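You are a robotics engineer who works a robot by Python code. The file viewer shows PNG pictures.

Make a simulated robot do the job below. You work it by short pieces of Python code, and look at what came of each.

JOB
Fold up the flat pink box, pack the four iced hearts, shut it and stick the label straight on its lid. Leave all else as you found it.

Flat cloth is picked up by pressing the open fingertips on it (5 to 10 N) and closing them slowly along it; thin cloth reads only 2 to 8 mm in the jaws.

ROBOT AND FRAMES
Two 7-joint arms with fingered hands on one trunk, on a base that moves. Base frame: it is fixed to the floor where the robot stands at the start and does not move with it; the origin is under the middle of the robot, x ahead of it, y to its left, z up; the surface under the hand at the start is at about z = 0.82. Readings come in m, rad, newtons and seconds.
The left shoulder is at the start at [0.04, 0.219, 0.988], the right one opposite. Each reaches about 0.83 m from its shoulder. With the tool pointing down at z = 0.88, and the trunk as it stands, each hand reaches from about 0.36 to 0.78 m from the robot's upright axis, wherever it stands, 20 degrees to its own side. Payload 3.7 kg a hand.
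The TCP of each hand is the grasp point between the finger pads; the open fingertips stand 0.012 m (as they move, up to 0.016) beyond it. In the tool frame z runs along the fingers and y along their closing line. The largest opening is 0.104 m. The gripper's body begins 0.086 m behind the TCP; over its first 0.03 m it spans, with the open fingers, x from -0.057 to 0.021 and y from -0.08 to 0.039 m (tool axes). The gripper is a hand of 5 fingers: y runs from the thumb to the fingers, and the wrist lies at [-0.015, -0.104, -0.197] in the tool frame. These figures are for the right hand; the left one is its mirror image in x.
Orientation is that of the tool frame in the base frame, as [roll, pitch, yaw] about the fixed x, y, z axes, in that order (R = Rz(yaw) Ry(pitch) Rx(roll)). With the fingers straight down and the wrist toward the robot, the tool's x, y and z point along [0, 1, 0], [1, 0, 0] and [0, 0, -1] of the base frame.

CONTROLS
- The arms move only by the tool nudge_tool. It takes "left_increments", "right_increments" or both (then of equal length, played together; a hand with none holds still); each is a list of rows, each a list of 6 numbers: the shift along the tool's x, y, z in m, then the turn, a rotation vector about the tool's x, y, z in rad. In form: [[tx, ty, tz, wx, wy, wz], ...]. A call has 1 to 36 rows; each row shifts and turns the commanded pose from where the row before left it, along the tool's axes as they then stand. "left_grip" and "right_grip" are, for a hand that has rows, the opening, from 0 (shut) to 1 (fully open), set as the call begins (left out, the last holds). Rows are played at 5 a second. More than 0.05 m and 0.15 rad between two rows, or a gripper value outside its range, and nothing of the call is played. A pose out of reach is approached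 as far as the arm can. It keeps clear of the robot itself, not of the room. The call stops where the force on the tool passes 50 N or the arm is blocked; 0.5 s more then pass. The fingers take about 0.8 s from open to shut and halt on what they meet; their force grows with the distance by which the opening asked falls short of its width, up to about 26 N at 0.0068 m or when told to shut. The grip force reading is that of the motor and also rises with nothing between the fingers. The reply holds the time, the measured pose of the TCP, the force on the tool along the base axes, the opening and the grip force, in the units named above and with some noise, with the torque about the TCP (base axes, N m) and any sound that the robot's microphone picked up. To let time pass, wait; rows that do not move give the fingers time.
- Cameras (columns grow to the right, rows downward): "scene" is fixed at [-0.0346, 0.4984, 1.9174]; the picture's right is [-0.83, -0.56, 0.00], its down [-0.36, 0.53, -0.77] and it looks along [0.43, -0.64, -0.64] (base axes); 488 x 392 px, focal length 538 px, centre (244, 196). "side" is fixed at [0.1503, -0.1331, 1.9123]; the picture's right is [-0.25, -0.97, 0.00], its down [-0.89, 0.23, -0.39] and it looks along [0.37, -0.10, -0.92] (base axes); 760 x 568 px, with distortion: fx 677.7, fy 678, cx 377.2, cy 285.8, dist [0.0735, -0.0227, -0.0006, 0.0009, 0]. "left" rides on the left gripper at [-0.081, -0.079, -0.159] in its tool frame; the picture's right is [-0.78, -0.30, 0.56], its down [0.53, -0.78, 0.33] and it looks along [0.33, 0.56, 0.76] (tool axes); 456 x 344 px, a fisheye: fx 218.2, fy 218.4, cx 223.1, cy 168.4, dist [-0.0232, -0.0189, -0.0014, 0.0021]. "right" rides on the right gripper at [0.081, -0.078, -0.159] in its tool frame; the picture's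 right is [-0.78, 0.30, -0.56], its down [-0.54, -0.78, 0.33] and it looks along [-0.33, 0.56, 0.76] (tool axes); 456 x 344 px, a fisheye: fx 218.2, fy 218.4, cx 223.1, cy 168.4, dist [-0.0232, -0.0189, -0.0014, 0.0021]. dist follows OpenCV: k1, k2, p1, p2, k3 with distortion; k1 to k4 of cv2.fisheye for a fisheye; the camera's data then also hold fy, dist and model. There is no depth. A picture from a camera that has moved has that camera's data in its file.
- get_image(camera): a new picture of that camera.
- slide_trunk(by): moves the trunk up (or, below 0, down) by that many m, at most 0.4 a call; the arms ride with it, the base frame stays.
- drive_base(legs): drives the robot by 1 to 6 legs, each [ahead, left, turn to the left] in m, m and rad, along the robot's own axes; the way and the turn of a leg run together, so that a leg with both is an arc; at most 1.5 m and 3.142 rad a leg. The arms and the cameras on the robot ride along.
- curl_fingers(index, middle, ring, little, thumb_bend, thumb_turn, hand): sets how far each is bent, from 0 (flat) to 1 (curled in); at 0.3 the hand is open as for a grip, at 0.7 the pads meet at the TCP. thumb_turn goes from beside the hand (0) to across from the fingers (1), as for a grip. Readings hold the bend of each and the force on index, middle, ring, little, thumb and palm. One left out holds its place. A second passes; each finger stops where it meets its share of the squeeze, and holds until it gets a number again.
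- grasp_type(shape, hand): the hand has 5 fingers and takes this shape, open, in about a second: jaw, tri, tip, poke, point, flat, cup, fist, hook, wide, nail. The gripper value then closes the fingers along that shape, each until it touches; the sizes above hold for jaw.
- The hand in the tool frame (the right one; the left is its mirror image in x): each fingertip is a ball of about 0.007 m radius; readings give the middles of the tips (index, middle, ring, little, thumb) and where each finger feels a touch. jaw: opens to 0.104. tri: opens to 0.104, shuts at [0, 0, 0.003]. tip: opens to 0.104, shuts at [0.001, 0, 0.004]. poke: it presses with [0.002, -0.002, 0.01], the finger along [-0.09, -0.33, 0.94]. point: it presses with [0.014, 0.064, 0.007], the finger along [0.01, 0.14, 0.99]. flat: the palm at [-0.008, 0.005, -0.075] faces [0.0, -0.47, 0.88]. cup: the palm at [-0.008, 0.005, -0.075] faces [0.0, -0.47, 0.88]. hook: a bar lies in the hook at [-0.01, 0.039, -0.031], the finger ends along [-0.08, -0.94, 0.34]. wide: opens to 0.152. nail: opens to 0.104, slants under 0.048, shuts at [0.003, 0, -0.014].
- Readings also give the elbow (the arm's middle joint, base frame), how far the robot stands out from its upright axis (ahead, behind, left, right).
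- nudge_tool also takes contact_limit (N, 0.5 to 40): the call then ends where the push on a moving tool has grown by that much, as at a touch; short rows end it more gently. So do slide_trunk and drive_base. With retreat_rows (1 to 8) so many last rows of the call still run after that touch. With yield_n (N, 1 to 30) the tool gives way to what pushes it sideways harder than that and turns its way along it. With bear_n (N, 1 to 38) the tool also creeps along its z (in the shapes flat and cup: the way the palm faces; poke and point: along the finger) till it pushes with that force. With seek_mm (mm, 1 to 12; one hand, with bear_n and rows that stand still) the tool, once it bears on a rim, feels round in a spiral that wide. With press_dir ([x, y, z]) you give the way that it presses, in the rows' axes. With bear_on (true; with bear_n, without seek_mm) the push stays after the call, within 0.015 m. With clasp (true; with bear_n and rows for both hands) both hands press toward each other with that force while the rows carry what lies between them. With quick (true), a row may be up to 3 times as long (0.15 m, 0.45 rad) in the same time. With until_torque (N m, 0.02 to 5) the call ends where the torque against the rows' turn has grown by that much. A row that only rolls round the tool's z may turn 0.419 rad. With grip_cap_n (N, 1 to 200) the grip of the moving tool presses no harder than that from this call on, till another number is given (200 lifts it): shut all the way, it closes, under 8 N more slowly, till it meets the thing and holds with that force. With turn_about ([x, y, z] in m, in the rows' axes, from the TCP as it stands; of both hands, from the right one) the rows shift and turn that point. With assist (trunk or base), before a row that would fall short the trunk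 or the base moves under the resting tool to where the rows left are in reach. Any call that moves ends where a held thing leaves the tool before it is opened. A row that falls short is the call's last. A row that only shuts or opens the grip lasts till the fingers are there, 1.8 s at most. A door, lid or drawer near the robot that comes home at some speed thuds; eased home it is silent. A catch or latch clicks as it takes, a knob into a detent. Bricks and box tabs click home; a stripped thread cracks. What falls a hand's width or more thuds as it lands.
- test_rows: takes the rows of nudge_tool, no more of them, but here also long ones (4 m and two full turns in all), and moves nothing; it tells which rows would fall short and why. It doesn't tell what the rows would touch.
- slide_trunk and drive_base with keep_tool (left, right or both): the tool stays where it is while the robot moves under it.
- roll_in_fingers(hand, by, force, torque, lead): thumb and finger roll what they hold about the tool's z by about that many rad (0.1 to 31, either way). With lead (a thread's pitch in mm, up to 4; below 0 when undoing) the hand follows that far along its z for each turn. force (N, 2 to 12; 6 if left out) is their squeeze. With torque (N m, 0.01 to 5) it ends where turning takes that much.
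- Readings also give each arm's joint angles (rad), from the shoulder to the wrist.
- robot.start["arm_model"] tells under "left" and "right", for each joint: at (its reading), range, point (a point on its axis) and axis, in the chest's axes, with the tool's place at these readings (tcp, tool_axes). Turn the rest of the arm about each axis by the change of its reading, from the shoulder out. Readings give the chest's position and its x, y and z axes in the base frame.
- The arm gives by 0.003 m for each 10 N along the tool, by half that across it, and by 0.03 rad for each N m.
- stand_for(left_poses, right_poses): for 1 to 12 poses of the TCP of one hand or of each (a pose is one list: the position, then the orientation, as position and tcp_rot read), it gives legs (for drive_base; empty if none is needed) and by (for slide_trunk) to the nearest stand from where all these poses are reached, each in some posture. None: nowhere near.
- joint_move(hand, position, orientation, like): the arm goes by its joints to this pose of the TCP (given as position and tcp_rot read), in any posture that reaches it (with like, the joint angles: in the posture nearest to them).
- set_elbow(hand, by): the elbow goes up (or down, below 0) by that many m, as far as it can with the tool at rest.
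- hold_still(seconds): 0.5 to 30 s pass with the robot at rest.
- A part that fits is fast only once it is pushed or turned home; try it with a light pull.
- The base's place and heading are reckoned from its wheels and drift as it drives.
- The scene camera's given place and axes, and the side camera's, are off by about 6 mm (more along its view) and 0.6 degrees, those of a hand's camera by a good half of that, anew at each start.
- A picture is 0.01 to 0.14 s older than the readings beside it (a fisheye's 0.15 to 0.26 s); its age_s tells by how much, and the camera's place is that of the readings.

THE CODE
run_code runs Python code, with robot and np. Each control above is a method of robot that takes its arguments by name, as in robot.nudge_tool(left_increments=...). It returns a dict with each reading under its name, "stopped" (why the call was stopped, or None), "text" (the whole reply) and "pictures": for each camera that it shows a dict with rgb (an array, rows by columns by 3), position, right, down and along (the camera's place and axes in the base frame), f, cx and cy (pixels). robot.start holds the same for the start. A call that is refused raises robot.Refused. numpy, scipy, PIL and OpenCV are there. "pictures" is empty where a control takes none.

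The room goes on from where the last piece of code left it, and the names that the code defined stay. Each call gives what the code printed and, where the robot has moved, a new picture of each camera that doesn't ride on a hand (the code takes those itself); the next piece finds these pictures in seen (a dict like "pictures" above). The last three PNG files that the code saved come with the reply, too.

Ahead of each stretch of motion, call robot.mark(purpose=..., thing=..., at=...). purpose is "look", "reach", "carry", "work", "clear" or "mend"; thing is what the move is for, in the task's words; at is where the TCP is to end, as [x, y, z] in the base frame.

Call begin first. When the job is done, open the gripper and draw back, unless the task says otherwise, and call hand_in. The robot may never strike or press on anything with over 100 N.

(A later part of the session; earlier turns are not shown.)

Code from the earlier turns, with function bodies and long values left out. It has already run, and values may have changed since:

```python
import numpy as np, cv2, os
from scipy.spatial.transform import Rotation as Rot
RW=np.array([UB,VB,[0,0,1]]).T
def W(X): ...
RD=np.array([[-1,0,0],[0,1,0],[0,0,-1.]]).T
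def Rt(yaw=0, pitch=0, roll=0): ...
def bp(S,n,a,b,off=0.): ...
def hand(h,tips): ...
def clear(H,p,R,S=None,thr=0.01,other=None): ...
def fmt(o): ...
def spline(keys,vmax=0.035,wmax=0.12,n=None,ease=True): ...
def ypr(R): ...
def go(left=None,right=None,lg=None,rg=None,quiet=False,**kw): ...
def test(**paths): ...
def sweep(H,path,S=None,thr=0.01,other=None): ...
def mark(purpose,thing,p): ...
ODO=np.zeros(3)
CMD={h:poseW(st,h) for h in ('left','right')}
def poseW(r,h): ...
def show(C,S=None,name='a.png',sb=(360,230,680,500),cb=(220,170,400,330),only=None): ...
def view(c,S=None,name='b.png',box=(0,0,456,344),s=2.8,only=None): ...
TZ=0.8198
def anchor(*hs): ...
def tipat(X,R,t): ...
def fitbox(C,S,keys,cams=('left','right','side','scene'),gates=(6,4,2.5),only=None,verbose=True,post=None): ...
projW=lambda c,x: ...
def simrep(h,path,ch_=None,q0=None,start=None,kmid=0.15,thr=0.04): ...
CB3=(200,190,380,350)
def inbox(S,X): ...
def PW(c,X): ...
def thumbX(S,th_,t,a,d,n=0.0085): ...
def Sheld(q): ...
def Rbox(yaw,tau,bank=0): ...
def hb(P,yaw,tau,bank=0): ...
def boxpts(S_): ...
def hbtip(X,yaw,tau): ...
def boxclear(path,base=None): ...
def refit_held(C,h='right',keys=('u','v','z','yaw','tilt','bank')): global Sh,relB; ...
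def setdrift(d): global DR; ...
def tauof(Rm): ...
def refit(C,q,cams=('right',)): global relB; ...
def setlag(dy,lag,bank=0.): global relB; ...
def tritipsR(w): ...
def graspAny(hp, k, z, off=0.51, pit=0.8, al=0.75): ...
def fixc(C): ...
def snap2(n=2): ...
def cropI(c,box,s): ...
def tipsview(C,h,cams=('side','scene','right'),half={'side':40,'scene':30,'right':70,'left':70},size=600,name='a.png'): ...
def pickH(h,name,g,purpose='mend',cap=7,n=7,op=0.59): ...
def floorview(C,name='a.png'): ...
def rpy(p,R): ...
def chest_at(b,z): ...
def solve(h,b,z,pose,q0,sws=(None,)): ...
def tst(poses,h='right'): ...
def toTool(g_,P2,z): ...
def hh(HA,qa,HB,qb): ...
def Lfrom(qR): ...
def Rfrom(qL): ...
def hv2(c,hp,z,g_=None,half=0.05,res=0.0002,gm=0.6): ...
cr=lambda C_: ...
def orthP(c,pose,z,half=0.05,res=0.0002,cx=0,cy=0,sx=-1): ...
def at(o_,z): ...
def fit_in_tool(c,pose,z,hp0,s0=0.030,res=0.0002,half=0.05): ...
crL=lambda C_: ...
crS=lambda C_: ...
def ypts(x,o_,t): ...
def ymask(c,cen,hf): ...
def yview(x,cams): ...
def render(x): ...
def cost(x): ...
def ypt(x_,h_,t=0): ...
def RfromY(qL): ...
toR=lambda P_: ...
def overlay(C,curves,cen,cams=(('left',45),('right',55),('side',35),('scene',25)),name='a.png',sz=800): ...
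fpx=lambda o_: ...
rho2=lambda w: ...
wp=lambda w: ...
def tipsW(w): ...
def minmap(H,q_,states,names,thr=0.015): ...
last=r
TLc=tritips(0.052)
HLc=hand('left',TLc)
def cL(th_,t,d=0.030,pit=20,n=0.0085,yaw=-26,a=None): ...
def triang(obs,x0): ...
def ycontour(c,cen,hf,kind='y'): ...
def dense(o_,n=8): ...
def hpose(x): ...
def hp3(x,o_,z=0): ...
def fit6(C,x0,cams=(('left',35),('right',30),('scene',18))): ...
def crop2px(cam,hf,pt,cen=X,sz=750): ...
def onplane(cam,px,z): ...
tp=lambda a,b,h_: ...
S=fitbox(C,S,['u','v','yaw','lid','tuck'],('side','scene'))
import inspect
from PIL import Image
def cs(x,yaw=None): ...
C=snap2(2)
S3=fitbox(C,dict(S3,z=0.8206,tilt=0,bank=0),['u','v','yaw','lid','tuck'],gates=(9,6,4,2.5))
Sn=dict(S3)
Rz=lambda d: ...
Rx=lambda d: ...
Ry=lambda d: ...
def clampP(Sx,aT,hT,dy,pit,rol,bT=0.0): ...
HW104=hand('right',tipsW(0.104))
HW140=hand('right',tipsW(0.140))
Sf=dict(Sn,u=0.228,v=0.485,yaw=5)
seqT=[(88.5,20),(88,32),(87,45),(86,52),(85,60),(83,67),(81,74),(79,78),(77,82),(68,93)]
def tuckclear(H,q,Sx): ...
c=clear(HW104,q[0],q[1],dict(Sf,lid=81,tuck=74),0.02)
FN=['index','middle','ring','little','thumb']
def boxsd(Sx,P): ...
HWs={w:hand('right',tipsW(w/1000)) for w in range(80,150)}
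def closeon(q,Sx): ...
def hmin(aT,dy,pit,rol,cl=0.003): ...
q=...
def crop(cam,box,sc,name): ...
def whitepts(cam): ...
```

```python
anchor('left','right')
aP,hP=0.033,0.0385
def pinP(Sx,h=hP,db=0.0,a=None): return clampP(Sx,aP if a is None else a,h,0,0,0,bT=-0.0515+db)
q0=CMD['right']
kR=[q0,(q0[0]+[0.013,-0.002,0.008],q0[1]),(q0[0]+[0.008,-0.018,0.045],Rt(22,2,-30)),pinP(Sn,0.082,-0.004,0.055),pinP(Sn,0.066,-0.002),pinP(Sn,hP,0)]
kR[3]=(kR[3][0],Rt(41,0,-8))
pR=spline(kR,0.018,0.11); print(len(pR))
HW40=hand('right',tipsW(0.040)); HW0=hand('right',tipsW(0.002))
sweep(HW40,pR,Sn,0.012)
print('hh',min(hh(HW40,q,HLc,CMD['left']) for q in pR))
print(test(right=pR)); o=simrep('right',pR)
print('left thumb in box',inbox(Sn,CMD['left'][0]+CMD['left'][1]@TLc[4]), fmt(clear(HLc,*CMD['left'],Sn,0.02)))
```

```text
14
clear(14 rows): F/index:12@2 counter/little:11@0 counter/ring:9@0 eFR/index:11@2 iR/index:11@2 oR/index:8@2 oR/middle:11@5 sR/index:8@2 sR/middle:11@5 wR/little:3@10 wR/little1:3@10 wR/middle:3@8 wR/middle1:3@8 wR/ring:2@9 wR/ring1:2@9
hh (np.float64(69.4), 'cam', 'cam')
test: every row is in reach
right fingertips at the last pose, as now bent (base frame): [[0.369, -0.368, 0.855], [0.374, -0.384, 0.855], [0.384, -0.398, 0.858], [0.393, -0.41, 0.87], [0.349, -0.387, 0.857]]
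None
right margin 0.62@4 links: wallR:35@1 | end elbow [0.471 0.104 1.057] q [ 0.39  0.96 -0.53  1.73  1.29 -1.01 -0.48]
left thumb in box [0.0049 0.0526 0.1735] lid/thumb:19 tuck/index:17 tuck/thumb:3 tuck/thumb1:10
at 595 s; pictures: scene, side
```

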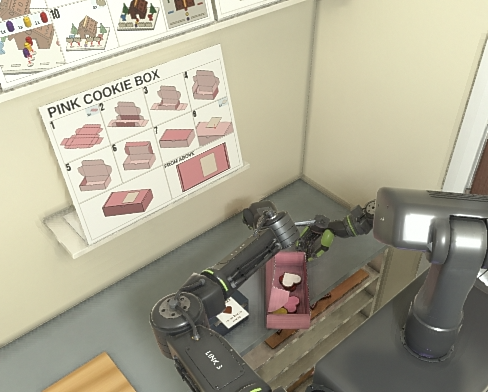

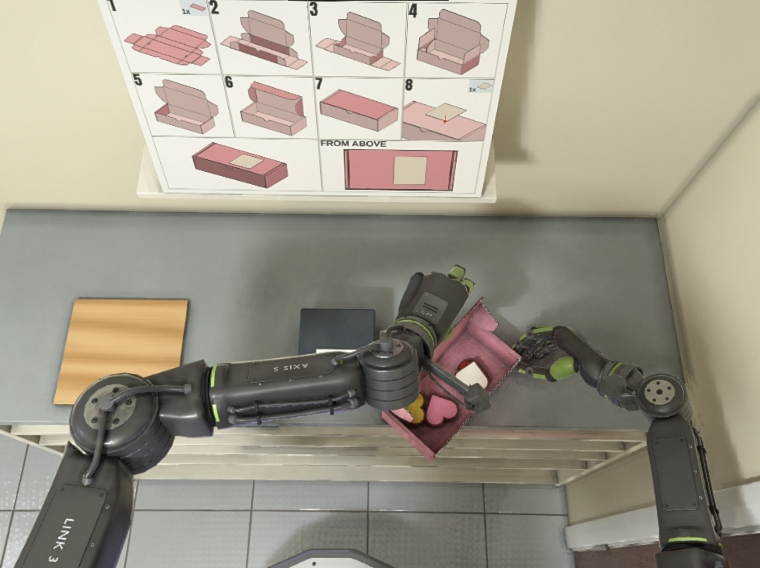

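```python
aP=0.027
kR=[q0,(q0[0]+[0.010,-0.006,0.008],q0[1]),(q0[0]+[0.006,-0.030,0.043],Rt(22,2,-30)),pinP(Sn,0.080,-0.016,0.050),pinP(Sn,0.068,-0.004),pinP(Sn,hP,0)]
kR[3]=(kR[3][0],Rt(41,0,-8))
pR=spline(kR,0.018,0.11); print(len(pR))
HW34=hand('right',tipsW(0.034))
for i,q in enumerate(pR): print(i,inbox(Sn,q[0]).round(3),fmt(clear(HW34,*q,Sn,0.012)))
print(test(right=pR))
# drag: box states
Sf=dict(Sn,u=0.224,v=0.487,yaw=4)
def Sat(s):
    return dict(Sn,u=Sn['u']+(Sf['u']-Sn['u'])*s+0.010*np.sin(np.pi*s),v=Sn['v']+(Sf['v']-Sn['v'])*s,yaw=Sn['yaw']+(Sf['yaw']-Sn['yaw'])*s)
for s in np.linspace(0,1,6):
    Sx=Sat(s); print(round(s,1),'BL',bp(Sx,'base',-0.1055,0.0515,0).round(3),'FL',bp(Sx,'base',-0.1055,-0.0515,0).round(3),'FR',bp(Sx,'base',0.1055,-0.0515,0).round(3))
for th_ in (20,28,32,36,40):
    Sx=dict(Sf,lid=th_,tuck=12); q=pinP(Sf); S_=S; S=Sf; ql=cL(th_,12,0.03,18,0.0085,-33,-0.03); S=S_
    print(th_,fmt({k:v for k,v in clear(HW0,*q,Sx,0.015).items() if k[0] in('lid','tuck','wR')}),'| hh',hh(HW0,q,HLc,ql))
```

```text
14
0 [ 0.108 -0.063  0.036] F/index:11 counter/little:11 counter/ring:10 eFR/index:8 iR/index:10 oR/index:6 sR/index:11
1 [ 0.105 -0.069  0.046] F/index:5 eFR/index:4 iR/index:6 oR/index:2 oR/middle:11 sR/index:2
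2 [ 0.099 -0.073  0.057] F/index:3 F/middle:8 eFR/index:4 eFR/middle:8 iR/index:2 iR/middle:10 oR/index:1 oR/middle:6 sR/index:1 sR/middle:7
3 [ 0.094 -0.077  0.067] F/index:11 F/middle:7 eFR/middle:8 iR/index:10 iR/middle:8 oR/index:10 oR/middle:4 sR/index:10 sR/middle:6
4 [ 0.089 -0.079  0.073] F/middle:10 eFR/middle:11 iR/middle:10 oR/middle:8 sR/middle:9
5 [ 0.084 -0.08   0.075] iR/middle:12 oR/middle:11 sR/middle:12
6 [ 0.077 -0.079  0.077] 
7 [ 0.07  -0.076  0.078] 
8 [ 0.061 -0.072  0.079] 
9 [ 0.051 -0.068  0.079] 
10 [ 0.036 -0.061  0.075] 
11 [ 0.027 -0.055  0.065] 
12 [ 0.026 -0.053  0.048] 
13 [ 0.027 -0.051  0.038] 
test: every row is in reach
right fingertips at the last pose, as now bent (base frame): [[0.365, -0.363, 0.855], [0.37, -0.379, 0.855], [0.38, -0.393, 0.858], [0.389, -0.405, 0.87], [0.346, -0.381, 0.857]]
None
0.0 BL [0.111 0.408 0.821] FL [0.186 0.338 0.821] FR [0.33  0.492 0.821]
0.2 BL [0.113 0.433 0.821] FL [0.176 0.352 0.821] FR [0.342 0.483 0.821]
0.4 BL [0.114 0.457 0.821] FL [0.165 0.368 0.821] FR [0.349 0.473 0.821]
0.6 BL [0.115 0.482 0.821] FL [0.152 0.386 0.821] FR [0.349 0.462 0.821]
0.8 BL [0.115 0.507 0.821] FL [0.137 0.406 0.821] FR [0.343 0.452 0.821]
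1.0 BL [0.115 0.531 0.821] FL [0.122 0.428 0.821] FR [0.333 0.443 0.821]
20 wR/little1:13 wR/palm:13 | hh (np.float64(26.2), 'wrist', 'cam')
28 wR/little:13 wR/little1:10 wR/palm:13 | hh (np.float64(16.5), 'wrist', 'cam')
32 wR/little:12 wR/little1:11 wR/palm:14 | hh (np.float64(12.0), 'wrist', 'cam')
36 lid/middle1:14 lid/palm:11 tuck/palm:10 wR/little:12 wR/little1:11 wR/palm:14 | hh (np.float64(7.8), 'wrist', 'cam')
40 lid/index1:12 lid/little1:11 lid/middle1:8 lid/palm:4 lid/ring1:9 tuck/index1:14 tuck/little1:10 tuck/middle1:11 tuck/palm:3 tuck/ring1:11 wR/little:13 wR/little1:12 wR/palm:15 | hh (np.float64(3.9), 'wrist', 'cam')
at 595 s; pictures: scene, side
```

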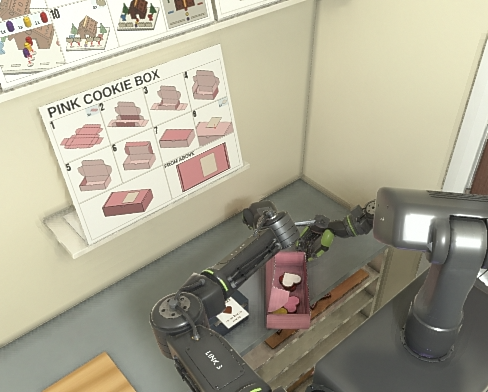

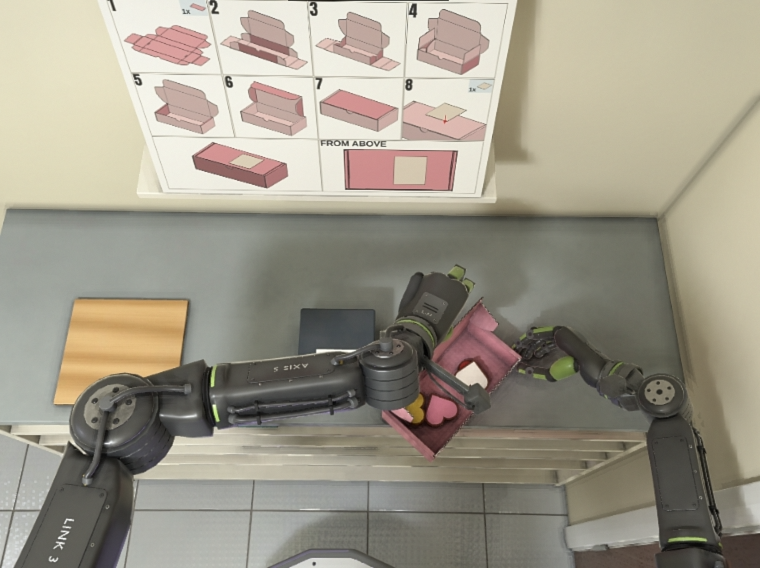

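```python
kR=[q0,(q0[0]+[0.015,-0.002,0.010],q0[1]),(q0[0]+[0.014,-0.024,0.046],Rt(22,2,-30)),pinP(Sn,0.080,-0.016,0.050),pinP(Sn,0.068,-0.004),pinP(Sn,hP,0)]
kR[3]=(kR[3][0],Rt(41,0,-8))
pR=spline(kR,0.018,0.11); print(len(pR)); sweep(HW34,pR,Sn,0.012)
def cLs(Sx,th_,t,d,pit,n,yaw,a,rol=0): return tipat(thumbX(Sx,th_,t,a,d,n),Rt(Sx['yaw']+yaw,pit,rol),TLc[4])
for a in (-0.045,-0.06):
  for yaw in (-25,-33,-45):
    for pit in (8,18):
        print(a,yaw,pit,[hh(HW0,pinP(Sf),HLc,cLs(Sf,th_,12,0.03,pit,0.0085,yaw,a)) for th_ in (20,36)])
```

```text
14
clear(14 rows): F/index:11@2 counter/little:11@0 counter/ring:10@0 eFR/index:11@0 iR/index:11@2 oR/index:8@2 sR/index:8@2
-0.045 -25 8 [(np.float64(43.6), 'wrist', 'cam'), (np.float64(16.8), 'wrist', 'cam')]
-0.045 -25 18 [(np.float64(25.8), 'wrist', 'cam'), (np.float64(5.9), 'wrist', 'cam')]
-0.045 -33 8 [(np.float64(46.9), 'wrist', 'cam'), (np.float64(22.7), 'wrist', 'cam')]
-0.045 -33 18 [(np.float64(34.8), 'wrist', 'cam'), (np.float64(18.0), 'wrist', 'cam')]
-0.045 -45 8 [(np.float64(57.1), 'wrist', 'cam'), (np.float64(36.2), 'wrist', 'cam')]
-0.045 -45 18 [(np.float64(53.4), 'wrist', 'cam'), (np.float64(39.4), 'wrist', 'cam')]
-0.06 -25 8 [(np.float64(49.4), 'wrist', 'cam'), (np.float64(24.1), 'wrist', 'cam')]
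-0.06 -25 18 [(np.float64(34.0), 'wrist', 'cam'), (np.float64(15.8), 'wrist', 'cam')]
-0.06 -33 8 [(np.float64(54.2), 'wrist', 'cam'), (np.float64(31.5), 'wrist', 'cam')]
-0.06 -33 18 [(np.float64(44.6), 'wrist', 'cam'), (np.float64(29.3), 'wrist', 'cam')]
-0.06 -45 8 [(np.float64(66.3), 'wrist', 'cam'), (np.float64(46.9), 'wrist', 'cam')]
-0.06 -45 18 [(np.float64(64.8), 'wrist', 'cam'), (np.float64(52.0), 'wrist', 'cam')]
at 595 s; pictures: none, as the robot has not moved
```

```python
mark('mend','pink box (front wall), to bring it back from the edge',pR[-1][0])
r=go(right=pR,rg=0.034/0.152,grip_cap_n=200)
C=snap2(2)
S=fitbox(C,Sn,['u','v','yaw'],gates=(6,4,2.5))
show(C,S,'a.png',(330,240,650,510),CB3)
print(last['right_fingertips'])
print(inbox(S,poseW(last,'right')[0]))
```

```text
Traceback (most recent call last):
  File "code407", line 1, in <module>
    mark('mend','pink box (front wall), to bring it back from the edge',pR[-1][0])
    ~~~~^^^^^^^^^^^^^^^^^^^^^^^^^^^^^^^^^^^^^^^^^^^^^^^^^^^^^^^^^^^^^^^^^^^^^^^^^^
TypeError: 'numpy.ndarray' object is not callable
at 595 s; pictures: none, as the robot has not moved
```

```python
import types,builtins
G=globals()
def names(co):
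    s=set(co.co_names)
    for c in co.co_consts:
        if isinstance(c,types.CodeType): s|=names(c)
    return s
mine=['A','B','P','o','ax','m','s','a','b','uv','ok','out','crop','Rz','Rx','Ry','FN','BODY','q','c','H','inf','tc','hT','aT','pit','rol','dy','Sx','Sn','Sf','S2','S3','S_','ql','q0','kR','pR','aP','hP','im','r0','cs','keys','path','k','x','h','cam','yaw','th_','ks','f','i','G','names','mine','Sat','pinP','clampP','hmin','closeon','boxsd','HWs','seqT','seq1','cLs','tuckclear','whitepts']
import dis
def gl(co):
    s={i.argval for i in dis.get_instructions(co) if i.opname=='LOAD_GLOBAL'}
    for c in co.co_consts:
        if isinstance(c,types.CodeType): s|=gl(c)
    return s
for n_,f_ in list(G.items()):
    if isinstance(f_,types.FunctionType) and f_.__globals__ is G and n_ not in mine:
        hit=gl(f_.__code__)&set(mine)
        if hit: print(n_,hit)
print(gl(mark.__code__)); dis.dis(W)
print({k_:type(G[k_]).__name__ for k_ in gl(W.__code__) if k_ in G})
```

```text
prof {'k'}
res2 {'names'}
hand {'FN'}
mark {'B'}
drawbox {'B'}
assoc {'B'}
edgeres {'B'}
odocam {'B'}
show {'crop'}
view {'crop'}
drawhand {'B'}
fitpts {'B'}
projW {'B'}
fixc {'B'}
rpy {'B'}
pl_ {'im', 'cam', 'k'}
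render {'c', 'k'}
{'robot', 'ODO', 'float', 'B', 'np'}
 22           RESUME                   0
              LOAD_GLOBAL              0 (np)
              LOAD_ATTR                3 (asarray + NULL|self)
              LOAD_FAST                0 (X)
              CALL                     1
              LOAD_GLOBAL              4 (RW)
              BINARY_OP                4 (@)
              RETURN_VALUE
{'RW': 'ndarray', 'np': 'module'}
at 595 s; pictures: none, as the robot has not moved
```

```python
def B(X): return np.asarray(X)@RW.T
print(W(B([0.1,0.2,0.3])), B(poseW(last,'left')[0]), last['left_position'])
H_=hand('right',tipsW(0.104)); print(np.abs(H_[0]-HW104[0]).max(), (H_[2]==HW104[2]).all() if hasattr(H_[2],'all') else H_[2]==HW104[2])
def brief(f_):
    return ' '.join(str(i.argrepr or i.opname) for i in dis.get_instructions(f_) if i.opname not in('RESUME','PUSH_NULL','POP_TOP'))
print(brief(show)); print(); print(brief(view)); print(); print(brief(rpy)); print(); print(brief(projW));print(); print(brief(mark))
```

```text
[0.1 0.2 0.3] [ 0.4488 -0.3273  1.0074] [0.4526, -0.3236, 1.0074]
0.0 True
h BUILD_LIST ims ('left', (0, 0, 456, 344)) ('right', (0, 0, 456, 344)) 'side' sb BUILD_TUPLE 'scene' cb BUILD_TUPLE BUILD_TUPLE GET_ITER to L3 UNPACK_SEQUENCE k, box 760 box 2 BINARY_SUBSCR box 0 BINARY_SUBSCR - / s crop + NULL C, k BINARY_SUBSCR box, s CALL im S to L2 drawbox + NULL im, C k BINARY_SUBSCR S, box s, only ('only',) CALL_KW ims append + NULL|self im None None BUILD_SLICE None 759 BUILD_SLICE BUILD_TUPLE BINARY_SUBSCR CALL to L1 END_FOR max + NULL ims 2 BINARY_SUBSCR shape 0 BINARY_SUBSCR ims 3 BINARY_SUBSCR shape 0 BINARY_SUBSCR CALL h h BUILD_TUPLE <code object <lambda> at 0x7fd51c5cafb0, file "<string>", line 21> MAKE_FUNCTION closure pad Image fromarray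 + NULL|self np vstack + NULL|self np hstack + NULL|self ims None 2 BINARY_SLICE CALL np hstack + NULL|self pad ims 2 BINARY_SUBSCR CALL pad ims 3 BINARY_SUBSCR CALL BUILD_LIST CALL BUILD_LIST CALL CALL save + NULL|self name CALL None

crop + NULL c, box s CALL im S to L1 drawbox + NULL im, c S, box s, only ('only',) CALL_KW Image fromarray + NULL|self im CALL save + NULL|self name CALL None

np array + NULL|self range + NULL 3 CALL GET_ITER i SWAP BUILD_LIST SWAP GET_ITER to L2 i B + NULL np eye + NULL|self 3 CALL i BINARY_SUBSCR CALL B + NULL np zeros + NULL|self 3 CALL CALL - LIST_APPEND to L1 END_FOR SWAP i CALL T Q BUILD_LIST map + NULL float B + NULL p CALL CALL LIST_EXTEND map + NULL float Rot from_matrix + NULL|self Q, R @ CALL as_euler + NULL|self 'xyz' CALL CALL LIST_EXTEND RETURN_VALUE SWAP SWAP i RERAISE

np asarray + NULL|self proj + NULL c B + NULL np asarray + NULL|self x float CALL CALL CALL CALL ravel + NULL|self CALL None 2 BINARY_SLICE RETURN_VALUE

robot mark + NULL|self purpose, thing B + NULL np asarray + NULL|self p CALL ODO None 3 BINARY_SLICE - CALL GET_ITER v SWAP BUILD_LIST SWAP GET_ITER to L2 v float + NULL v CALL LIST_APPEND to L1 END_FOR SWAP v ('purpose', 'thing', 'at') CALL_KW None SWAP SWAP v RERAISE
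at 595 s; pictures: none, as the robot has not moved
```

```python
print(ODO, B(poseW(last,'left')[0])-ODO[:3], last['left_position'])
def crop(c,box,s):
    im_=Image.fromarray(np.clip(c['rgb'],0,255).astype(np.uint8)).crop(box)
    return np.array(im_.resize((int(round((box[2]-box[0])*s)),int(round((box[3]-box[1])*s))),Image.BICUBIC))
C=snap2(2)
S=fitbox(C,Sn,['u','v','yaw'],gates=(6,4,2.5))
show(C,S,'a.png',(330,240,650,510),CB3)
print(gl(go.__code__)&set(mine), gl(spline.__code__)&set(mine))
```

```text
[0. 0. 0.] [ 0.4488 -0.3273  1.0074] [0.4526, -0.3236, 1.0074]
{'u': 0.2208, 'v': 0.4505, 'yaw': 46.9, 'F': 90.5, 'K': 90.5, 'lid': 4.3, 'eKL': 90.0, 'eKR': 90.0, 'eFL': 90.0, 'oL': 90.0, 'sL': 90.0, 'iL': 90.0, 'eFR': 90.0, 'z': 0.8206, 'tilt': 0.0, 'bank': 0.0, 'wR': 95.0, 'oR': 90.0, 'wL': 91.7, 'sR': 90.0, 'iR': 90.0, 'tuck': 2.8} med 0.48 {'left': (257, 962), 'right': (417, 515), 'side': (134, 2904), 'scene': (79, 1271)}
set() set()
at 595 s; pictures: a.png
```

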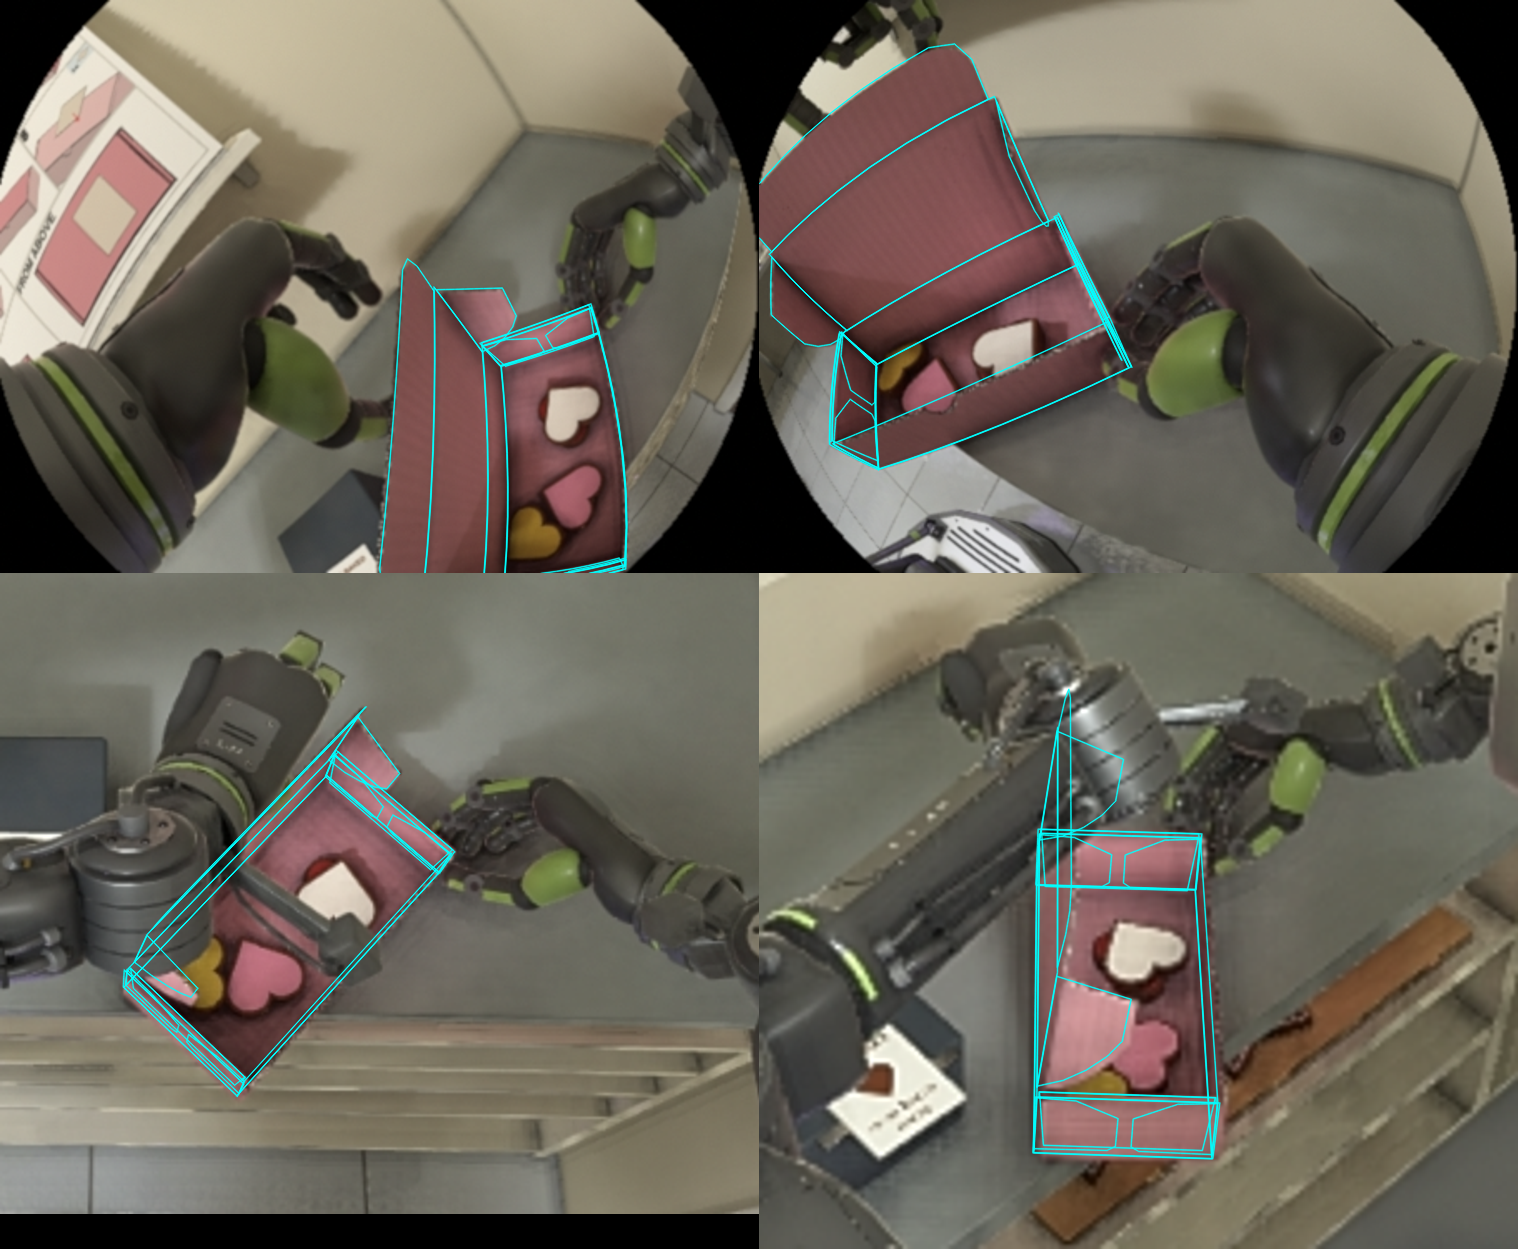

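```python
print(brief(poseW)); print(); print(brief(go)); print(); print(brief(fixc)); print(RW, RW@RW.T)
print(poseW(last,'left')[0], W(last['left_position']), poseW(last,'right')[0], W(last['right_position']))
```

```text
pose + NULL r, h CALL UNPACK_SEQUENCE p, R Rot from_euler + NULL|self 'z' OD 2 BINARY_SUBSCR CALL as_matrix + NULL|self CALL Rz, Rz W + NULL p CALL @ OD 0 BINARY_SUBSCR OD 1 BINARY_SUBSCR 0 BUILD_LIST + Rz RW T @ R @ BUILD_TUPLE RETURN_VALUE

'left' left BUILD_TUPLE 'right' right BUILD_TUPLE BUILD_TUPLE GET_ITER h v SWAP BUILD_MAP SWAP GET_ITER to L3 UNPACK_SEQUENCE h, v v to L2 to L1 h list + NULL v CALL MAP_ADD to L1 END_FOR paths h v max + NULL <code object <genexpr> at 0x7fd51d716c30, file "<string>", line 128> MAKE_FUNCTION paths values + NULL|self CALL GET_ITER CALL CALL N paths GET_ITER to L5 h, paths h COPY COPY BINARY_SUBSCR paths, h BINARY_SUBSCR -1 BINARY_SUBSCR BUILD_LIST N len + NULL paths, h BINARY_SUBSCR CALL - * += SWAP SWAP STORE_SUBSCR to L4 END_FOR range + NULL 0 N 36 CALL GET_ITER to L14 i paths items + NULL|self CALL GET_ITER h v SWAP BUILD_MAP SWAP GET_ITER to L8 UNPACK_SEQUENCE h, v h '_increments' + torows + NULL CMD h BINARY_SUBSCR v, i i 36 + BINARY_SLICE CALL MAP_ADD to L7 END_FOR a h v lg to L9 i 0 bool(==) to L9 lg, a 'left_grip' STORE_SUBSCR rg to L10 i 0 bool(==) to L10 rg, a 'right_grip' STORE_SUBSCR robot nudge_tool () BUILD_MAP a DICT_MERGE kw DICT_MERGE CALL_FUNCTION_EX r paths items + NULL|self CALL GET_ITER to L12 UNPACK_SEQUENCE h, v v min + NULL i 35 + N 1 - CALL BINARY_SUBSCR CMD h STORE_SUBSCR to L11 END_FOR r 'stopped' BINARY_SUBSCR TO_BOOL to L13 to L6 to L15 END_FOR report + NULL r quiet TO_BOOL to L16 tuple + NULL paths CALL to L17 ('left', 'right') CALL r 'stopped' BINARY_SUBSCR TO_BOOL to L18 kw get + NULL|self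 'bear_n' CALL TO_BOOL to L18 kw get + NULL|self 'yield_n' CALL TO_BOOL to L19 anchor + NULL paths CALL_FUNCTION_EX r RETURN_VALUE SWAP SWAP v h RERAISE SWAP SWAP v h RERAISE

dict + NULL C CALL C Rot from_euler + NULL|self 'z' DYAW True ('degrees',) CALL_KW as_matrix + NULL|self CALL Q B + NULL np array + NULL|self BUILD_LIST (0.2, 0.5, 0.0) LIST_EXTEND CALL CALL c0 ('side', 'scene') GET_ITER to L5 k C, k BINARY_SUBSCR get + NULL|self 'fixed_for' CALL 1 bool(!=) to L2 to L1 dict + NULL C, k BINARY_SUBSCR CALL c, Q np array + NULL|self c 'position' BINARY_SUBSCR CALL c0 - @ c0 + B + NULL DR CALL + c 'position' STORE_SUBSCR ('right', 'down', 'along') GET_ITER to L4 a, Q np array + NULL|self c, a BINARY_SUBSCR CALL @ c, a STORE_SUBSCR to L3 END_FOR 1 c 'fixed_for' STORE_SUBSCR c, C k STORE_SUBSCR to L1 END_FOR C RETURN_VALUE
[[-0.2575  0.9663  0.    ]
 [-0.9663 -0.2575  0.    ]
 [ 0.      0.      1.    ]] [[ 1. -0.  0.]
 [-0.  1.  0.]
 [ 0.  0.  1.]]
[0.2007 0.5179 1.0074] [0.1961 0.5207 1.0074] [0.333  0.4899 0.8514] [0.3287 0.494  0.8514]
at 595 s; pictures: none, as the robot has not moved
```

```python
mark('mend','pink box (front wall), to bring it back from the edge',pR[-1][0])
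r=go(right=pR,rg=0.034/0.152,grip_cap_n=200)
C=snap2(2)
S=fitbox(C,Sn,['u','v','yaw'],gates=(6,4,2.5))
show(C,S,'a.png',(330,240,650,510),CB3)
print(last['right_fingertips'])
print(inbox(S,poseW(last,'right')[0]))
```

```text
t=598.5 stopped=None
  left p [0.201  0.5175 1.0075] ypr [-28.3  17.7  -0. ] dcmd [ 0.3 -0.4  0.1] F [ 0.1  0.1 -0.3] w 0.0518 ff [0.0, 0.1, 0.0, 0.0, 0.3, 0.0] elb [-0.178  0.328  1.164] m0.34 sw80
  right p [0.2745 0.4341 0.8565] ypr [47.   0.1  0.2] dcmd [-2.3 -0.6 -1.8] F [0.6 0.7 0.2] w 0.033 ff [0.0, 0.1, 0.0, 0.0, 0.0, 0.1] elb [0.483 0.112 1.079] m0.75 sw74
  > right joints allow a turn about the tool's z of: [1.92, -2.094] | stops so far: 1
{'u': 0.2207, 'v': 0.4502, 'yaw': 47.0, 'F': 90.5, 'K': 90.5, 'lid': 4.3, 'eKL': 90.0, 'eKR': 90.0, 'eFL': 90.0, 'oL': 90.0, 'sL': 90.0, 'iL': 90.0, 'eFR': 90.0, 'z': 0.8206, 'tilt': 0.0, 'bank': 0.0, 'wR': 95.0, 'oR': 90.0, 'wL': 91.7, 'sR': 90.0, 'iR': 90.0, 'tuck': 2.8} med 0.47 {'left': (204, 905), 'right': (271, 434), 'side': (98, 2885), 'scene': (83, 1286)}
[[0.0059, 0.0231, 0.0046], [-0.011, 0.0239, 0.0041], [-0.0277, 0.0246, 0.0001], [-0.0428, 0.0261, -0.0121], [0.0004, -0.0244, 0.003]]
[ 0.0249 -0.0503  0.0359]
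at 598 s; pictures: scene, side, a.png
```

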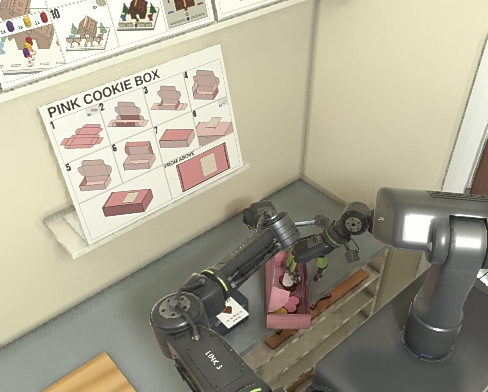

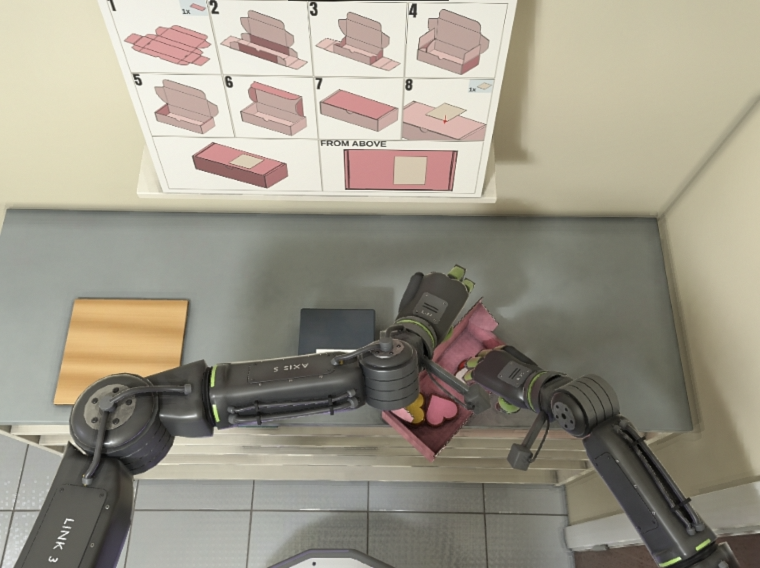

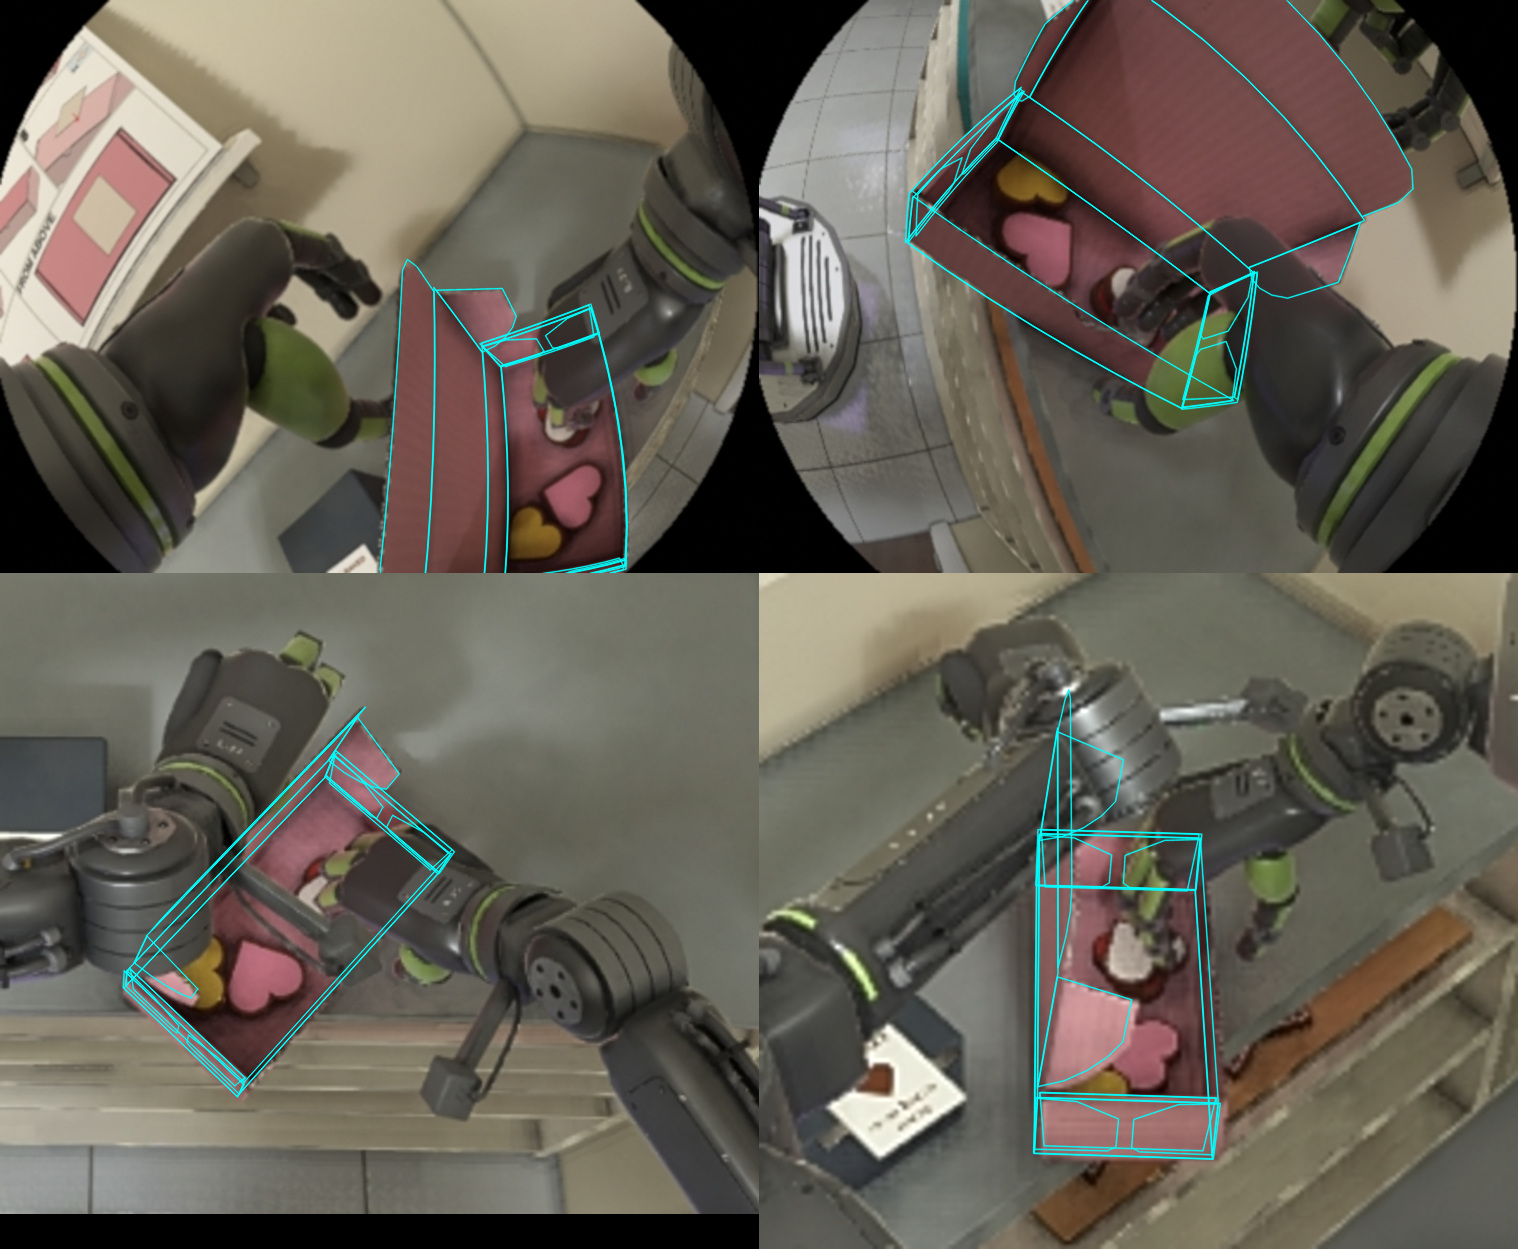

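```python
Sn=dict(S)
def rigid(q,Sa,Sb):
    Q=Rz(Sb['yaw']-Sa['yaw']); ca=np.array([Sa['u'],Sa['v'],0]); cb=np.array([Sb['u'],Sb['v'],0]); return (Q@(q[0]-ca)+cb,Q@q[1])
Sf=dict(Sn,u=0.224,v=0.487,yaw=4)
N_=14; ss=[(1-np.cos(np.pi*(i+1)/N_))/2 for i in range(N_)]
qL0=CMD['left']; X0=inbox(Sn,qL0[0]+qL0[1]@TLc[4]); y0=ypr(qL0[1])[0]-Sn['yaw']
aC1,YC1=-0.055,-42
pRd=[rigid(CMD['right'],Sn,Sat(s_)) for s_ in ss]
pLd=[]
for i,s_ in enumerate(ss):
    n_=0.012+0.012*min(1,(i+1)/2)
    pLd.append(cLs(Sat(s_),Sn['lid'],Sn['tuck'],0.024+0.004*s_,18,n_,y0+(YC1-y0)*s_,X0[0]+(aC1-X0[0])*s_))
print(qL0[0],X0,y0)
for i,s_ in enumerate(ss):
    print(i,pLd[i][0].round(3),np.round(ypr(pLd[i][1]),0),fmt(clear(HLc,*pLd[i],Sat(s_),0.012)),hh(HW0,pRd[i],HLc,pLd[i]))
print(test(left=pLd,right=pRd)); simrep('right',pRd); simrep('left',pLd);
```

```text
[0.2007 0.5179 1.0074] [0.005  0.0526 0.1735] -75.15689201758816
0 [0.198 0.521 1.009] [-28.  18.  -0.] tuck/thumb:8 (np.float64(86.1), 'palm', 'thumb')
1 [0.194 0.526 1.01 ] [-29.  18.  -0.]  (np.float64(91.9), 'palm', 'thumb')
2 [0.196 0.528 1.01 ] [-29.  18.  -0.]  (np.float64(92.6), 'palm', 'thumb')
3 [0.198 0.53  1.01 ] [-30.  18.  -0.]  (np.float64(93.7), 'palm', 'thumb')
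4 [0.2   0.533 1.011] [-31.  18.  -0.] tuck/thumb:12 (np.float64(93.6), 'wrist', 'cam')
5 [0.201 0.537 1.011] [-32.  18.  -0.] tuck/thumb:11 (np.float64(91.3), 'wrist', 'cam')
6 [0.2   0.542 1.012] [-33.  18.  -0.] tuck/thumb:11 (np.float64(89.0), 'wrist', 'cam')
7 [0.198 0.547 1.012] [-34.  18.  -0.] tuck/thumb:10 (np.float64(87.0), 'wrist', 'cam')
8 [0.195 0.553 1.012] [-35.  18.  -0.] tuck/thumb:10 (np.float64(85.2), 'wrist', 'cam')
9 [0.192 0.558 1.013] [-36.  18.  -0.] tuck/thumb:9 (np.float64(83.8), 'wrist', 'cam')
10 [0.189 0.563 1.013] [-37.  18.  -0.] tuck/thumb:9 (np.float64(82.8), 'wrist', 'cam')
11 [0.186 0.567 1.013] [-38.  18.  -0.] tuck/thumb:9 (np.float64(82.1), 'wrist', 'cam')
12 [0.185 0.57  1.013] [-38.  18.  -0.] tuck/thumb:9 (np.float64(81.7), 'wrist', 'cam')
13 [0.184 0.571 1.013] [-38.  18.  -0.] tuck/thumb:8 (np.float64(81.6), 'wrist', 'cam')
test: every row is in reach
left fingertips at the last pose, as now bent (base frame): [[0.52, -0.353, 1.02], [0.533, -0.343, 1.02], [0.512, -0.287, 1.065], [0.519, -0.278, 1.07], [0.488, -0.297, 1.0]]
right fingertips at the last pose, as now bent (base frame): [[0.386, -0.355, 0.854], [0.382, -0.371, 0.854], [0.38, -0.388, 0.858], [0.379, -0.403, 0.87], [0.336, -0.352, 0.854]]
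None
right margin 0.52@13 links:  | end elbow [0.44  0.094 1.015] q [ 0.28  0.81 -0.5   2.    0.49 -1.22  0.61]
left margin 0.11@4 links:  | end elbow [-0.131  0.276  1.058] q [ 0.94 -0.24 -0.74  1.2   0.29 -1.08  0.23]
at 598 s; pictures: scene, side
```

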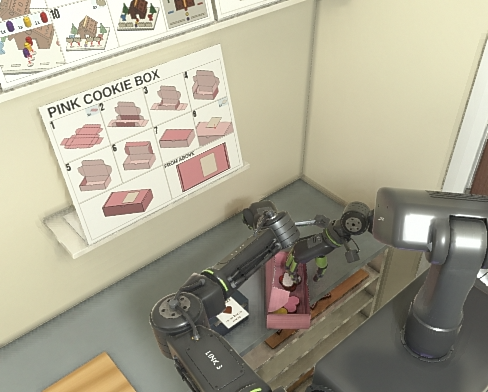

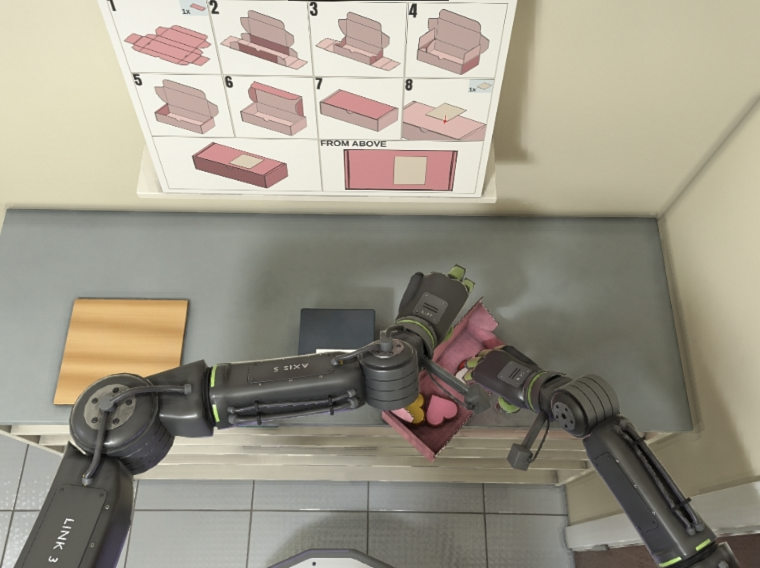

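```python
mark('mend','pink box (front wall), to bring it back from the edge',CMD['right'][0])
r=go(left=[pLd[0],pLd[1]],right=[CMD['right']]*2,rg=0.0)
print(last['right_fingertips'],last['right_touch'])
C=snap2(2)
S=fitbox(C,Sn,['u','v','yaw','tilt','bank','z','lid'],gates=(6,4,2.5))
show(C,S,'a.png',(330,240,650,510),CB3)
print(inbox(S,poseW(last,'right')[0]))
```

```text
t=599.3 stopped=None
  left p [0.195  0.5245 1.0082] ypr [-28.7  17.9   0.1] dcmd [ 0.5 -1.8 -1.5] F [-0.  -0.2 -0.3] w 0.0518 ff [0.0, 0.1, 0.1, 0.1, 0.0, 0.0] elb [-0.186  0.329  1.165] m0.36 sw80
  right p [0.2745 0.4343 0.8568] ypr [47.   0.1  0.2] dcmd [-2.2 -0.4 -1.5] F [ 0.6  0.2 -0.9] w 0.0115 ff [0.0, 0.0, 0.1, 0.0, 0.1, 0.1] elb [0.483 0.112 1.079] m0.75 sw74
  > left joints allow a turn about the tool's z of: [0.698, -1.047] | right joints allow a turn about the tool's z of: [1.92, -2.094] | stops so far: 1
Traceback (most recent call last):
  File "code414", line 3, in <module>
    print(last['right_fingertips'],last['right_touch'])
                                   ~~~~^^^^^^^^^^^^^^^
KeyError: 'right_touch'
at 599 s; pictures: scene, side
```

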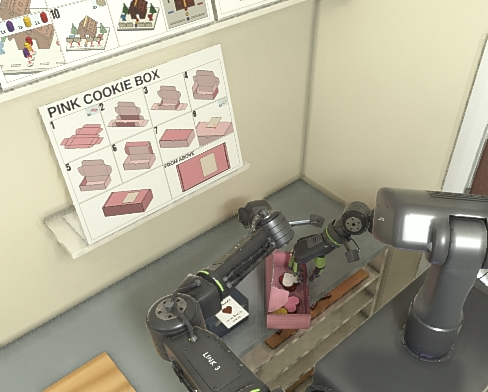

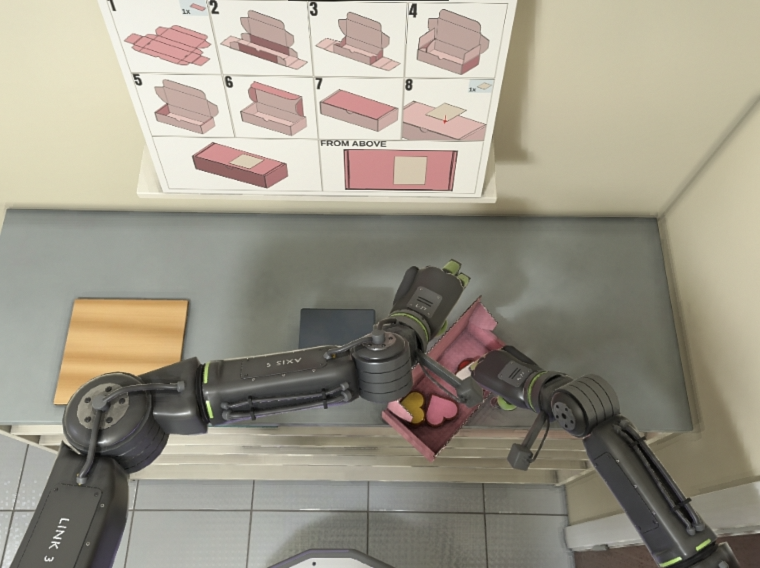

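```python
C=snap2(2)
S=fitbox(C,Sn,['u','v','yaw','tilt','bank','z','lid'],gates=(6,4,2.5))
show(C,S,'a.png',(330,240,650,510),CB3)
print(inbox(S,poseW(last,'right')[0]))
print(robot.test_rows(right_increments=[[0,0,0,0,0,0]])['text'])
Image.fromarray(crop(C['right'],(130,100,330,280),6)).save('b.png')
```

```text
{'u': 0.2197, 'v': 0.4513, 'yaw': 46.7, 'F': 90.5, 'K': 90.5, 'lid': 2.3, 'eKL': 90.0, 'eKR': 90.0, 'eFL': 90.0, 'oL': 90.0, 'sL': 90.0, 'iL': 90.0, 'eFR': 90.0, 'z': 0.82, 'tilt': 1.6, 'bank': -0.6, 'wR': 95.0, 'oR': 90.0, 'wL': 91.7, 'sR': 90.0, 'iR': 90.0, 'tuck': 2.8} med 0.28 {'left': (229, 935), 'right': (283, 439), 'side': (143, 2914), 'scene': (81, 1264)}
[ 0.0256 -0.0505  0.038 ]
every row is in reach
right fingertips at the last pose, as now bent (base frame): [[0.355, -0.368, 0.853], [0.365, -0.382, 0.854], [0.375, -0.396, 0.857], [0.385, -0.407, 0.87], [0.343, -0.384, 0.855]]
at 600 s; pictures: scene, side, a.png, b.png
```

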